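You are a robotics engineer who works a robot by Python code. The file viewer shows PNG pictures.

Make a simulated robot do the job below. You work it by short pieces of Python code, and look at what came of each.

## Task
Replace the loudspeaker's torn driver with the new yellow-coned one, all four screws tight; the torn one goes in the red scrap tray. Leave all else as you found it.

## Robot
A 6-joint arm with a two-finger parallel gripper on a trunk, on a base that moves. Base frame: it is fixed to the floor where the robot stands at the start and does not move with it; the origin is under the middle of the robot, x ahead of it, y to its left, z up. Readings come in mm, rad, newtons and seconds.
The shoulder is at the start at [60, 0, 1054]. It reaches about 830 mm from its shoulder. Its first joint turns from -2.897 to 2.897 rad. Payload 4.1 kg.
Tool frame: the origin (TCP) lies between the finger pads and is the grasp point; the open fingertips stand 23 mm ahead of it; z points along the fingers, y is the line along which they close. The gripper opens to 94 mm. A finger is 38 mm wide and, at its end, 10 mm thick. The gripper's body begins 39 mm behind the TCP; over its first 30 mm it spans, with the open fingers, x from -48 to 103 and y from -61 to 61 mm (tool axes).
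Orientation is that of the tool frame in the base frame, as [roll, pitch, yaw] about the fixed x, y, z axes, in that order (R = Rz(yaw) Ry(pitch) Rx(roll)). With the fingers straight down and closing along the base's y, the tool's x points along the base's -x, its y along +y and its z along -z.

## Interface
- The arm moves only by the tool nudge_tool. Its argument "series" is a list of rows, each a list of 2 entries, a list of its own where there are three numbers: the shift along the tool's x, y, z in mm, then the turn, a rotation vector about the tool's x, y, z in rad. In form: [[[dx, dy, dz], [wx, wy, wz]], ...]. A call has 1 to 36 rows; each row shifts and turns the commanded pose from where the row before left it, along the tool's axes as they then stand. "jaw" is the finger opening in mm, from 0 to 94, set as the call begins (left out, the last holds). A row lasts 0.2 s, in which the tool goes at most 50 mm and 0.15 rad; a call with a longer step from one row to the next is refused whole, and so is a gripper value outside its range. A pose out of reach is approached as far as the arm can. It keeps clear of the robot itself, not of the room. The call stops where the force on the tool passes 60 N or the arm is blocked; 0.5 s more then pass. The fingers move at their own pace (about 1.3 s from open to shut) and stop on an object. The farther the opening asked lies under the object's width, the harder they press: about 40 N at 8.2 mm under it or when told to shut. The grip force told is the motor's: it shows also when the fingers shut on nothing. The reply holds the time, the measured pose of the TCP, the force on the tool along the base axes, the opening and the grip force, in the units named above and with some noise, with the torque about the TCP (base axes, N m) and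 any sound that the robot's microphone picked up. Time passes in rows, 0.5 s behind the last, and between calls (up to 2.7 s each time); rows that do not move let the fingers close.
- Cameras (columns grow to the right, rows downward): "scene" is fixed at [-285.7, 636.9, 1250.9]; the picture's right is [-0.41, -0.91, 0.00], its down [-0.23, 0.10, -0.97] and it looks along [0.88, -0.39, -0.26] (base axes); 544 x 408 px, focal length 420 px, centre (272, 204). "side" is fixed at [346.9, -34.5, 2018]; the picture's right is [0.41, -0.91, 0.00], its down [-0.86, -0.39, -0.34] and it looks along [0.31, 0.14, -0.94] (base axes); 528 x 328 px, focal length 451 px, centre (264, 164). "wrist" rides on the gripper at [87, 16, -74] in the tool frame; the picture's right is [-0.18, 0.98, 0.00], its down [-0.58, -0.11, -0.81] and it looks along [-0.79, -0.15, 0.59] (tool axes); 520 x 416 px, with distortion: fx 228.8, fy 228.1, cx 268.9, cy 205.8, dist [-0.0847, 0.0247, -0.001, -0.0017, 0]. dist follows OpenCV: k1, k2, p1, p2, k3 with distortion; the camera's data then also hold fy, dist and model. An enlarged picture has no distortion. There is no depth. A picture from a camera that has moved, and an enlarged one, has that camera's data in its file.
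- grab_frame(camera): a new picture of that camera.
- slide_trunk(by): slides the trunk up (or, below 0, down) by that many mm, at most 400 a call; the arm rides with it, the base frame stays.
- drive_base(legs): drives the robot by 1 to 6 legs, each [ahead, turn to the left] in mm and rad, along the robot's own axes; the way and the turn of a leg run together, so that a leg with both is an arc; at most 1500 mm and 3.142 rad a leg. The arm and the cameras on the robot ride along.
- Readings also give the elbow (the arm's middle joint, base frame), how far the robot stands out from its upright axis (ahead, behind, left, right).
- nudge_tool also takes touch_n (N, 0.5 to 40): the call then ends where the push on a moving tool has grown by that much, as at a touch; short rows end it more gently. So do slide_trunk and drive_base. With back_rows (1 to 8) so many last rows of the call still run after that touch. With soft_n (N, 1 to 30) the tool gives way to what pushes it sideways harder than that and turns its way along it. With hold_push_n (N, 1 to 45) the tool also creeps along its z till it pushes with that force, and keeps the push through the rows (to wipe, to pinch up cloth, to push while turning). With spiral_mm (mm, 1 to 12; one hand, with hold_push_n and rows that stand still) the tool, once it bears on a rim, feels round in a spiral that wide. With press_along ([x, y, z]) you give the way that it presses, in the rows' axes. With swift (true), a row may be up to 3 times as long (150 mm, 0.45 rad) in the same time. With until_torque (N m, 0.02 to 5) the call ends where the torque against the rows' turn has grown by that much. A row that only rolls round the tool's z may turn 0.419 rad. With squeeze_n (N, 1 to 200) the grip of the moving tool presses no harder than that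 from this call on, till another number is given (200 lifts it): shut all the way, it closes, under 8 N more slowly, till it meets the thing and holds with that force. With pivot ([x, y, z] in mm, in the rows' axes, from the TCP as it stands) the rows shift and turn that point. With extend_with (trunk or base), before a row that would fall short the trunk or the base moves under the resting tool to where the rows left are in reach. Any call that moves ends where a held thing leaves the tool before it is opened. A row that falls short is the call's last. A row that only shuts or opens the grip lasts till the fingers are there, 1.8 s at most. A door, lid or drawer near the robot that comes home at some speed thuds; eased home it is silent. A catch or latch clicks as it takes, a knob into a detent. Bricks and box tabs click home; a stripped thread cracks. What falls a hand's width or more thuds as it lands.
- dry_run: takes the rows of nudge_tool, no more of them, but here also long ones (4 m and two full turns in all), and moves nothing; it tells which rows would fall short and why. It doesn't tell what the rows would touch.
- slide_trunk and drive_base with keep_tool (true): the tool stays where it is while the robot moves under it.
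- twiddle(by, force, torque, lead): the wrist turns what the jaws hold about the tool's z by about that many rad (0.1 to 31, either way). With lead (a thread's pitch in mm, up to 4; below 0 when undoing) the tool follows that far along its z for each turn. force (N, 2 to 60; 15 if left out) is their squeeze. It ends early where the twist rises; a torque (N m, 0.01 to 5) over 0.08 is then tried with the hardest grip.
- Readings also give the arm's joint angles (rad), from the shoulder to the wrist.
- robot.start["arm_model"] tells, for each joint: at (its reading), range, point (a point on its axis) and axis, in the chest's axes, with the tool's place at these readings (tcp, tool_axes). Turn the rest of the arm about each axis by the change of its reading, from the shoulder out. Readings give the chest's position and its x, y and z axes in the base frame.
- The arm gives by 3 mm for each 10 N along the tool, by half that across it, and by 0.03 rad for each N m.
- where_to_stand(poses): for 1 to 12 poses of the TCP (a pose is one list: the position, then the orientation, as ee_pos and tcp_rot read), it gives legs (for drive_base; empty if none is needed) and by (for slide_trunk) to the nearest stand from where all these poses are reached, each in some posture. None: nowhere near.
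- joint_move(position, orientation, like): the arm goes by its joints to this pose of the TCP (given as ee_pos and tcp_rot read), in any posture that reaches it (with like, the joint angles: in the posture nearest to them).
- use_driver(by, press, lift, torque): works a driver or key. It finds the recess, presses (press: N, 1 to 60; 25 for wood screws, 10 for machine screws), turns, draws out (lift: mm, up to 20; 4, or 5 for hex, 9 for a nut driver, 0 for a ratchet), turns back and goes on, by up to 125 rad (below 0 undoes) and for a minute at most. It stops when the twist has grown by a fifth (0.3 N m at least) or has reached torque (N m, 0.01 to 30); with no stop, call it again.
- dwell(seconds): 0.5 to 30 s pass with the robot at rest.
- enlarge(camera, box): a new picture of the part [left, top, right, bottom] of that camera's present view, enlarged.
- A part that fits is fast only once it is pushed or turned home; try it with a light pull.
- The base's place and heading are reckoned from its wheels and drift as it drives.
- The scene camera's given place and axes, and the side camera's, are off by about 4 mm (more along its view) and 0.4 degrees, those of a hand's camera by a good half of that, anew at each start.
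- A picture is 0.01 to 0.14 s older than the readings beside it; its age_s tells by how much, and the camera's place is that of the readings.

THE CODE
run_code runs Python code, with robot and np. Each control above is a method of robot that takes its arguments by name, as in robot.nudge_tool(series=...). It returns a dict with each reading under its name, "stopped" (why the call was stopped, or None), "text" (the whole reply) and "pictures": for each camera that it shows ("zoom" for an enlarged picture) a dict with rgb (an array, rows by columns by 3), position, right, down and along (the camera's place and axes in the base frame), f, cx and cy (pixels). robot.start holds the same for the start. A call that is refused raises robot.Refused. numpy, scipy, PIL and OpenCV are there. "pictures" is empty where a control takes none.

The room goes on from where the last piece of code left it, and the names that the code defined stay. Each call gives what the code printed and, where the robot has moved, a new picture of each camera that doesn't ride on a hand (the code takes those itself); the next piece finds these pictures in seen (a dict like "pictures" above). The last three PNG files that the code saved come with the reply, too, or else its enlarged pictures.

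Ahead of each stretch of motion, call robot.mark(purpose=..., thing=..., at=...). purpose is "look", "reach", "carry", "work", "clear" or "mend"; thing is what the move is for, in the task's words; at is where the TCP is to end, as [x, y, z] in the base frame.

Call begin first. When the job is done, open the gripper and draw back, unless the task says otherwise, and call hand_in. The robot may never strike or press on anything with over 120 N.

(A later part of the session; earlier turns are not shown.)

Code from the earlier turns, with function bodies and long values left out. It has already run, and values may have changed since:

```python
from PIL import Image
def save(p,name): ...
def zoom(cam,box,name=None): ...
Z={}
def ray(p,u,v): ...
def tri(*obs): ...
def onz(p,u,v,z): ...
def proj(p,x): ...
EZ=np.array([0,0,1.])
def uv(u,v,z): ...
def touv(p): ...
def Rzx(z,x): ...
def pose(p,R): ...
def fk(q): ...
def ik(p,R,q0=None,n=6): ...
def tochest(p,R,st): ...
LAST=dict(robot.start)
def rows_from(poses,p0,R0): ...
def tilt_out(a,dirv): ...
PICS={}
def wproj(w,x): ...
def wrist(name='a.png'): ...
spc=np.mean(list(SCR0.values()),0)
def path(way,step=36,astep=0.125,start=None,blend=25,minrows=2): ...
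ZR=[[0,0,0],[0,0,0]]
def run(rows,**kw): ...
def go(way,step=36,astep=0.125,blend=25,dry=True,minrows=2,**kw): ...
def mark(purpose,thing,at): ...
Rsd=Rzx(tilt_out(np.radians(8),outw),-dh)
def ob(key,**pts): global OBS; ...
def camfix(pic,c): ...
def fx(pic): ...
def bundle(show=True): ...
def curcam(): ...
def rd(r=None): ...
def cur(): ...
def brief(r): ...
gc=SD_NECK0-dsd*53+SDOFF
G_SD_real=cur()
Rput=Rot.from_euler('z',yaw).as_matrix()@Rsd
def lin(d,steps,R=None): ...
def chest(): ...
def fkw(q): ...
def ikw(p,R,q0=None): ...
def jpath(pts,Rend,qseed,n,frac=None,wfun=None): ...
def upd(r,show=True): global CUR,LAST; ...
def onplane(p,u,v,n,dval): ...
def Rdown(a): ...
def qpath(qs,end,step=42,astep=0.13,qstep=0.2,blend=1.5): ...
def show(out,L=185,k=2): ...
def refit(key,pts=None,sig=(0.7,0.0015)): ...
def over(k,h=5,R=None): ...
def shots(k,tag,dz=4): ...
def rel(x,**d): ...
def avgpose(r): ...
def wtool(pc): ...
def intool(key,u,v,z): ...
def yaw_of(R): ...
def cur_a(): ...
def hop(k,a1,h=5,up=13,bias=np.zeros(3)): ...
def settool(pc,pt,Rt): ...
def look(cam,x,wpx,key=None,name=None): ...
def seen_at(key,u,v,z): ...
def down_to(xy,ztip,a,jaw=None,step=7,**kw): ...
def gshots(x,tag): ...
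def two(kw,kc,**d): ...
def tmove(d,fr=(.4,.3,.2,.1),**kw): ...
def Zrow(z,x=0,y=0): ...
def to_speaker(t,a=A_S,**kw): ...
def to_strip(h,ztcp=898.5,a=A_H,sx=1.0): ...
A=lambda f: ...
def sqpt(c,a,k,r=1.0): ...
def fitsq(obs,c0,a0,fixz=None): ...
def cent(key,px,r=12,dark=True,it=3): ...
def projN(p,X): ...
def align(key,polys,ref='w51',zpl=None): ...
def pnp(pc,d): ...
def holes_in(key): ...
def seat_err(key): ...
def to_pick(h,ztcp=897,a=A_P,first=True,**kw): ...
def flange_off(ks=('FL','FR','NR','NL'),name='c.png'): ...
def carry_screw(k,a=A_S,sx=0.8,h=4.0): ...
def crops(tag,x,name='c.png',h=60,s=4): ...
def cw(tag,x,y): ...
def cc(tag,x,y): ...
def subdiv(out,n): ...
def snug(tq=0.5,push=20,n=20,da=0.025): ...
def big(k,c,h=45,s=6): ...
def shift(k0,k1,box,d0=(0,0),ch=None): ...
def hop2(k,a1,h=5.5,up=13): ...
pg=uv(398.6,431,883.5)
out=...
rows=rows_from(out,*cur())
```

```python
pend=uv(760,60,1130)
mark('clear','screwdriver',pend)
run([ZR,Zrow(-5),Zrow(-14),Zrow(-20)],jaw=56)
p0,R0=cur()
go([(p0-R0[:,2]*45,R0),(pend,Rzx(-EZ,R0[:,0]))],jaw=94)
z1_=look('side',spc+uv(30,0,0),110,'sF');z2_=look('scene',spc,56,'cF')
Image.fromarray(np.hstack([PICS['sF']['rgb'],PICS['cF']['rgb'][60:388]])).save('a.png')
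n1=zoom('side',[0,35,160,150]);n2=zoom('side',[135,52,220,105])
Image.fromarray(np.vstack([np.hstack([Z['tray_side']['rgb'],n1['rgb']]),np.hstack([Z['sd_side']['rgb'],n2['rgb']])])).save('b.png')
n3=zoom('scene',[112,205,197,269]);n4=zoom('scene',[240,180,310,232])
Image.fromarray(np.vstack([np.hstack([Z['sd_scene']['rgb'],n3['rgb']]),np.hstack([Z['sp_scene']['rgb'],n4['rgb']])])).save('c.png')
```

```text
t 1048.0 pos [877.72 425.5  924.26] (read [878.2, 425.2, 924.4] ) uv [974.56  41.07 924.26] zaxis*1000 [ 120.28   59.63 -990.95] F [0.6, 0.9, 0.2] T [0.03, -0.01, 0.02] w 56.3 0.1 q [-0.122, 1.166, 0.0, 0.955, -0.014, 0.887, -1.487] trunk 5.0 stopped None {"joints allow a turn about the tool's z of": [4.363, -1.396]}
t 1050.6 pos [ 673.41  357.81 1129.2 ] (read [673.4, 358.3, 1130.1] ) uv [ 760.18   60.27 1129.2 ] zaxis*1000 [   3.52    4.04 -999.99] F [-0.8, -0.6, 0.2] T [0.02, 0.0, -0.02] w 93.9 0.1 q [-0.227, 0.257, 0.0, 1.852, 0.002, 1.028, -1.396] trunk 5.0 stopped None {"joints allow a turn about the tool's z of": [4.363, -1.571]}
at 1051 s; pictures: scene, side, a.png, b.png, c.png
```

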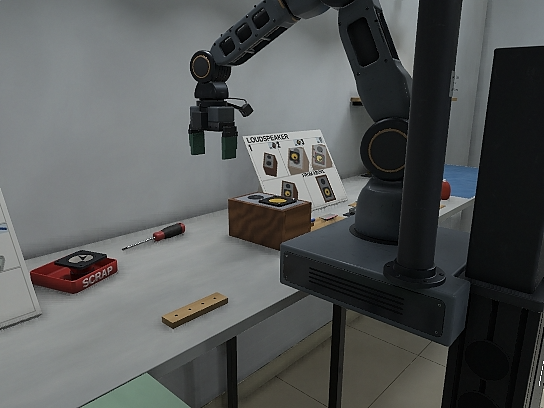

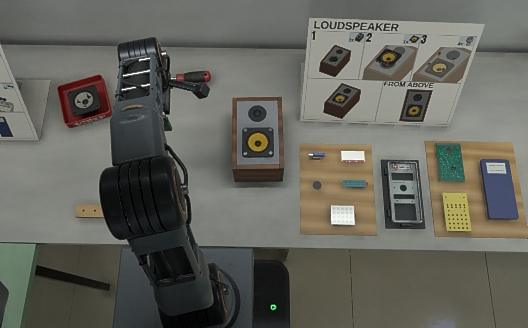

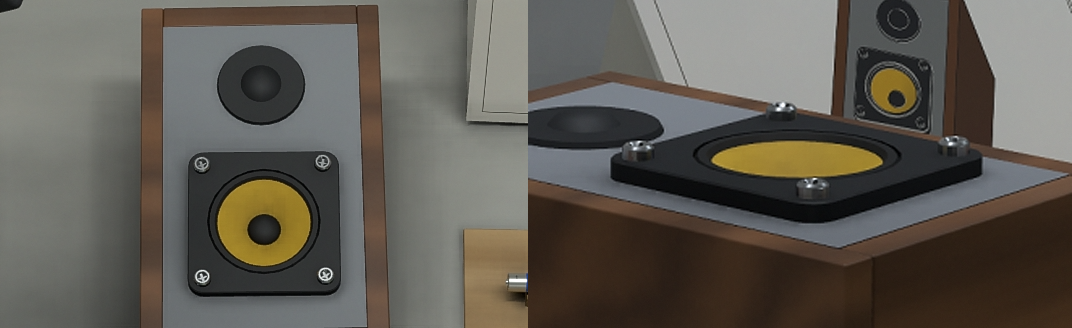

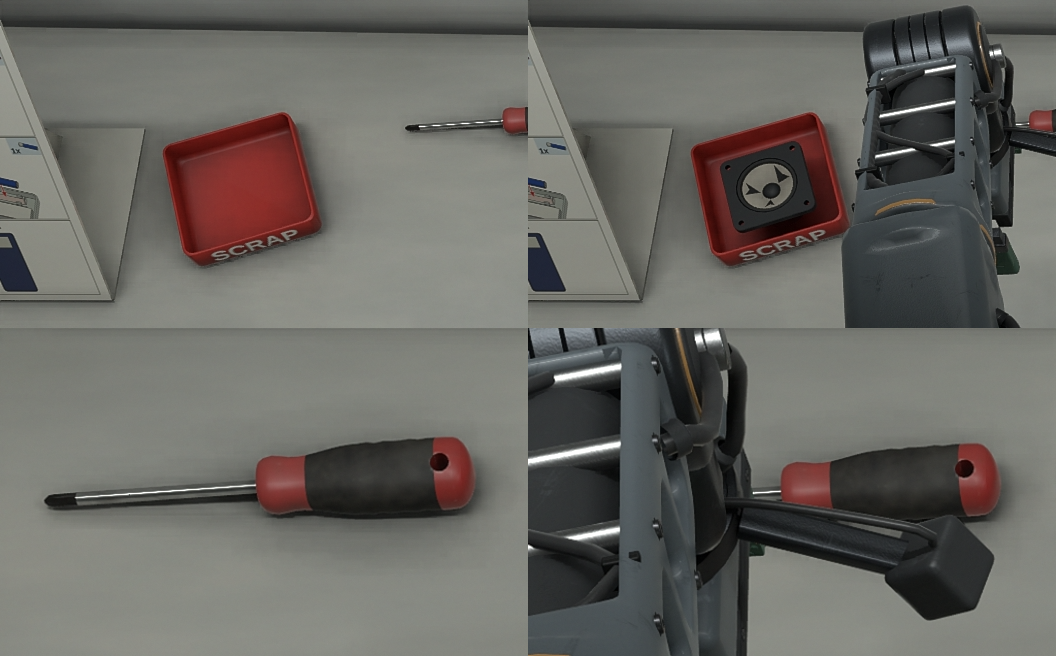

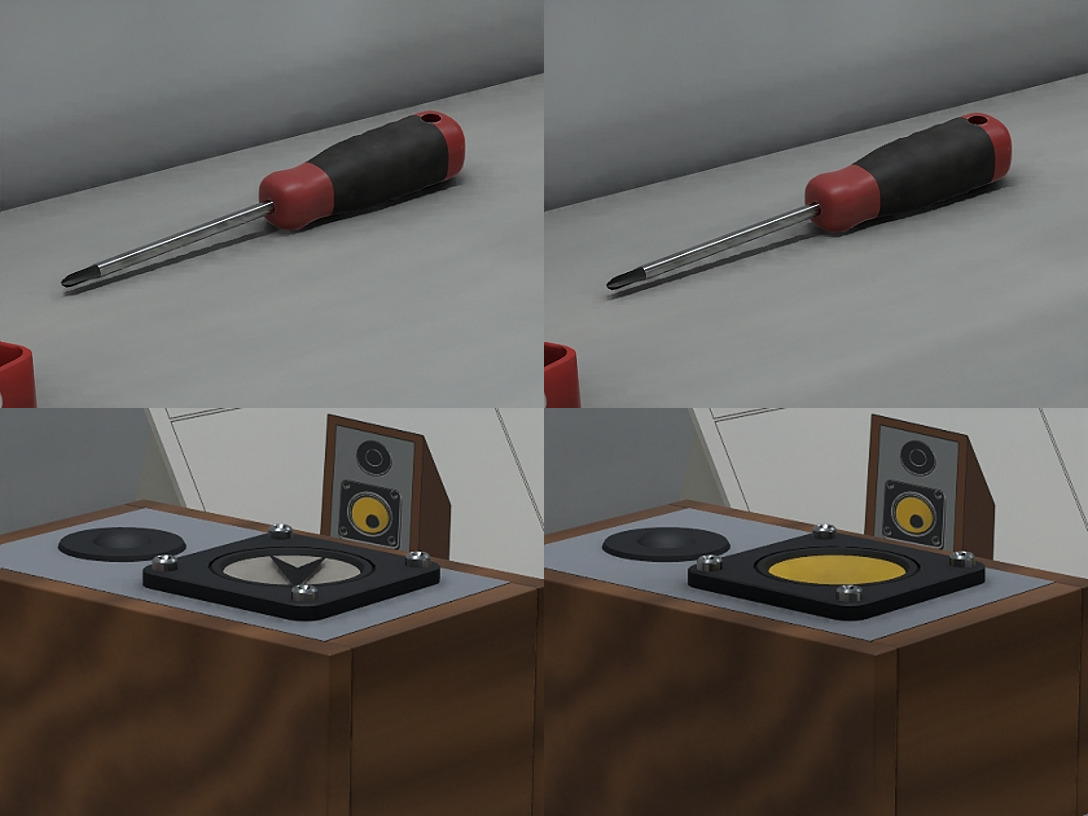

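Request:
hand_in()

```text
Handed in.
```

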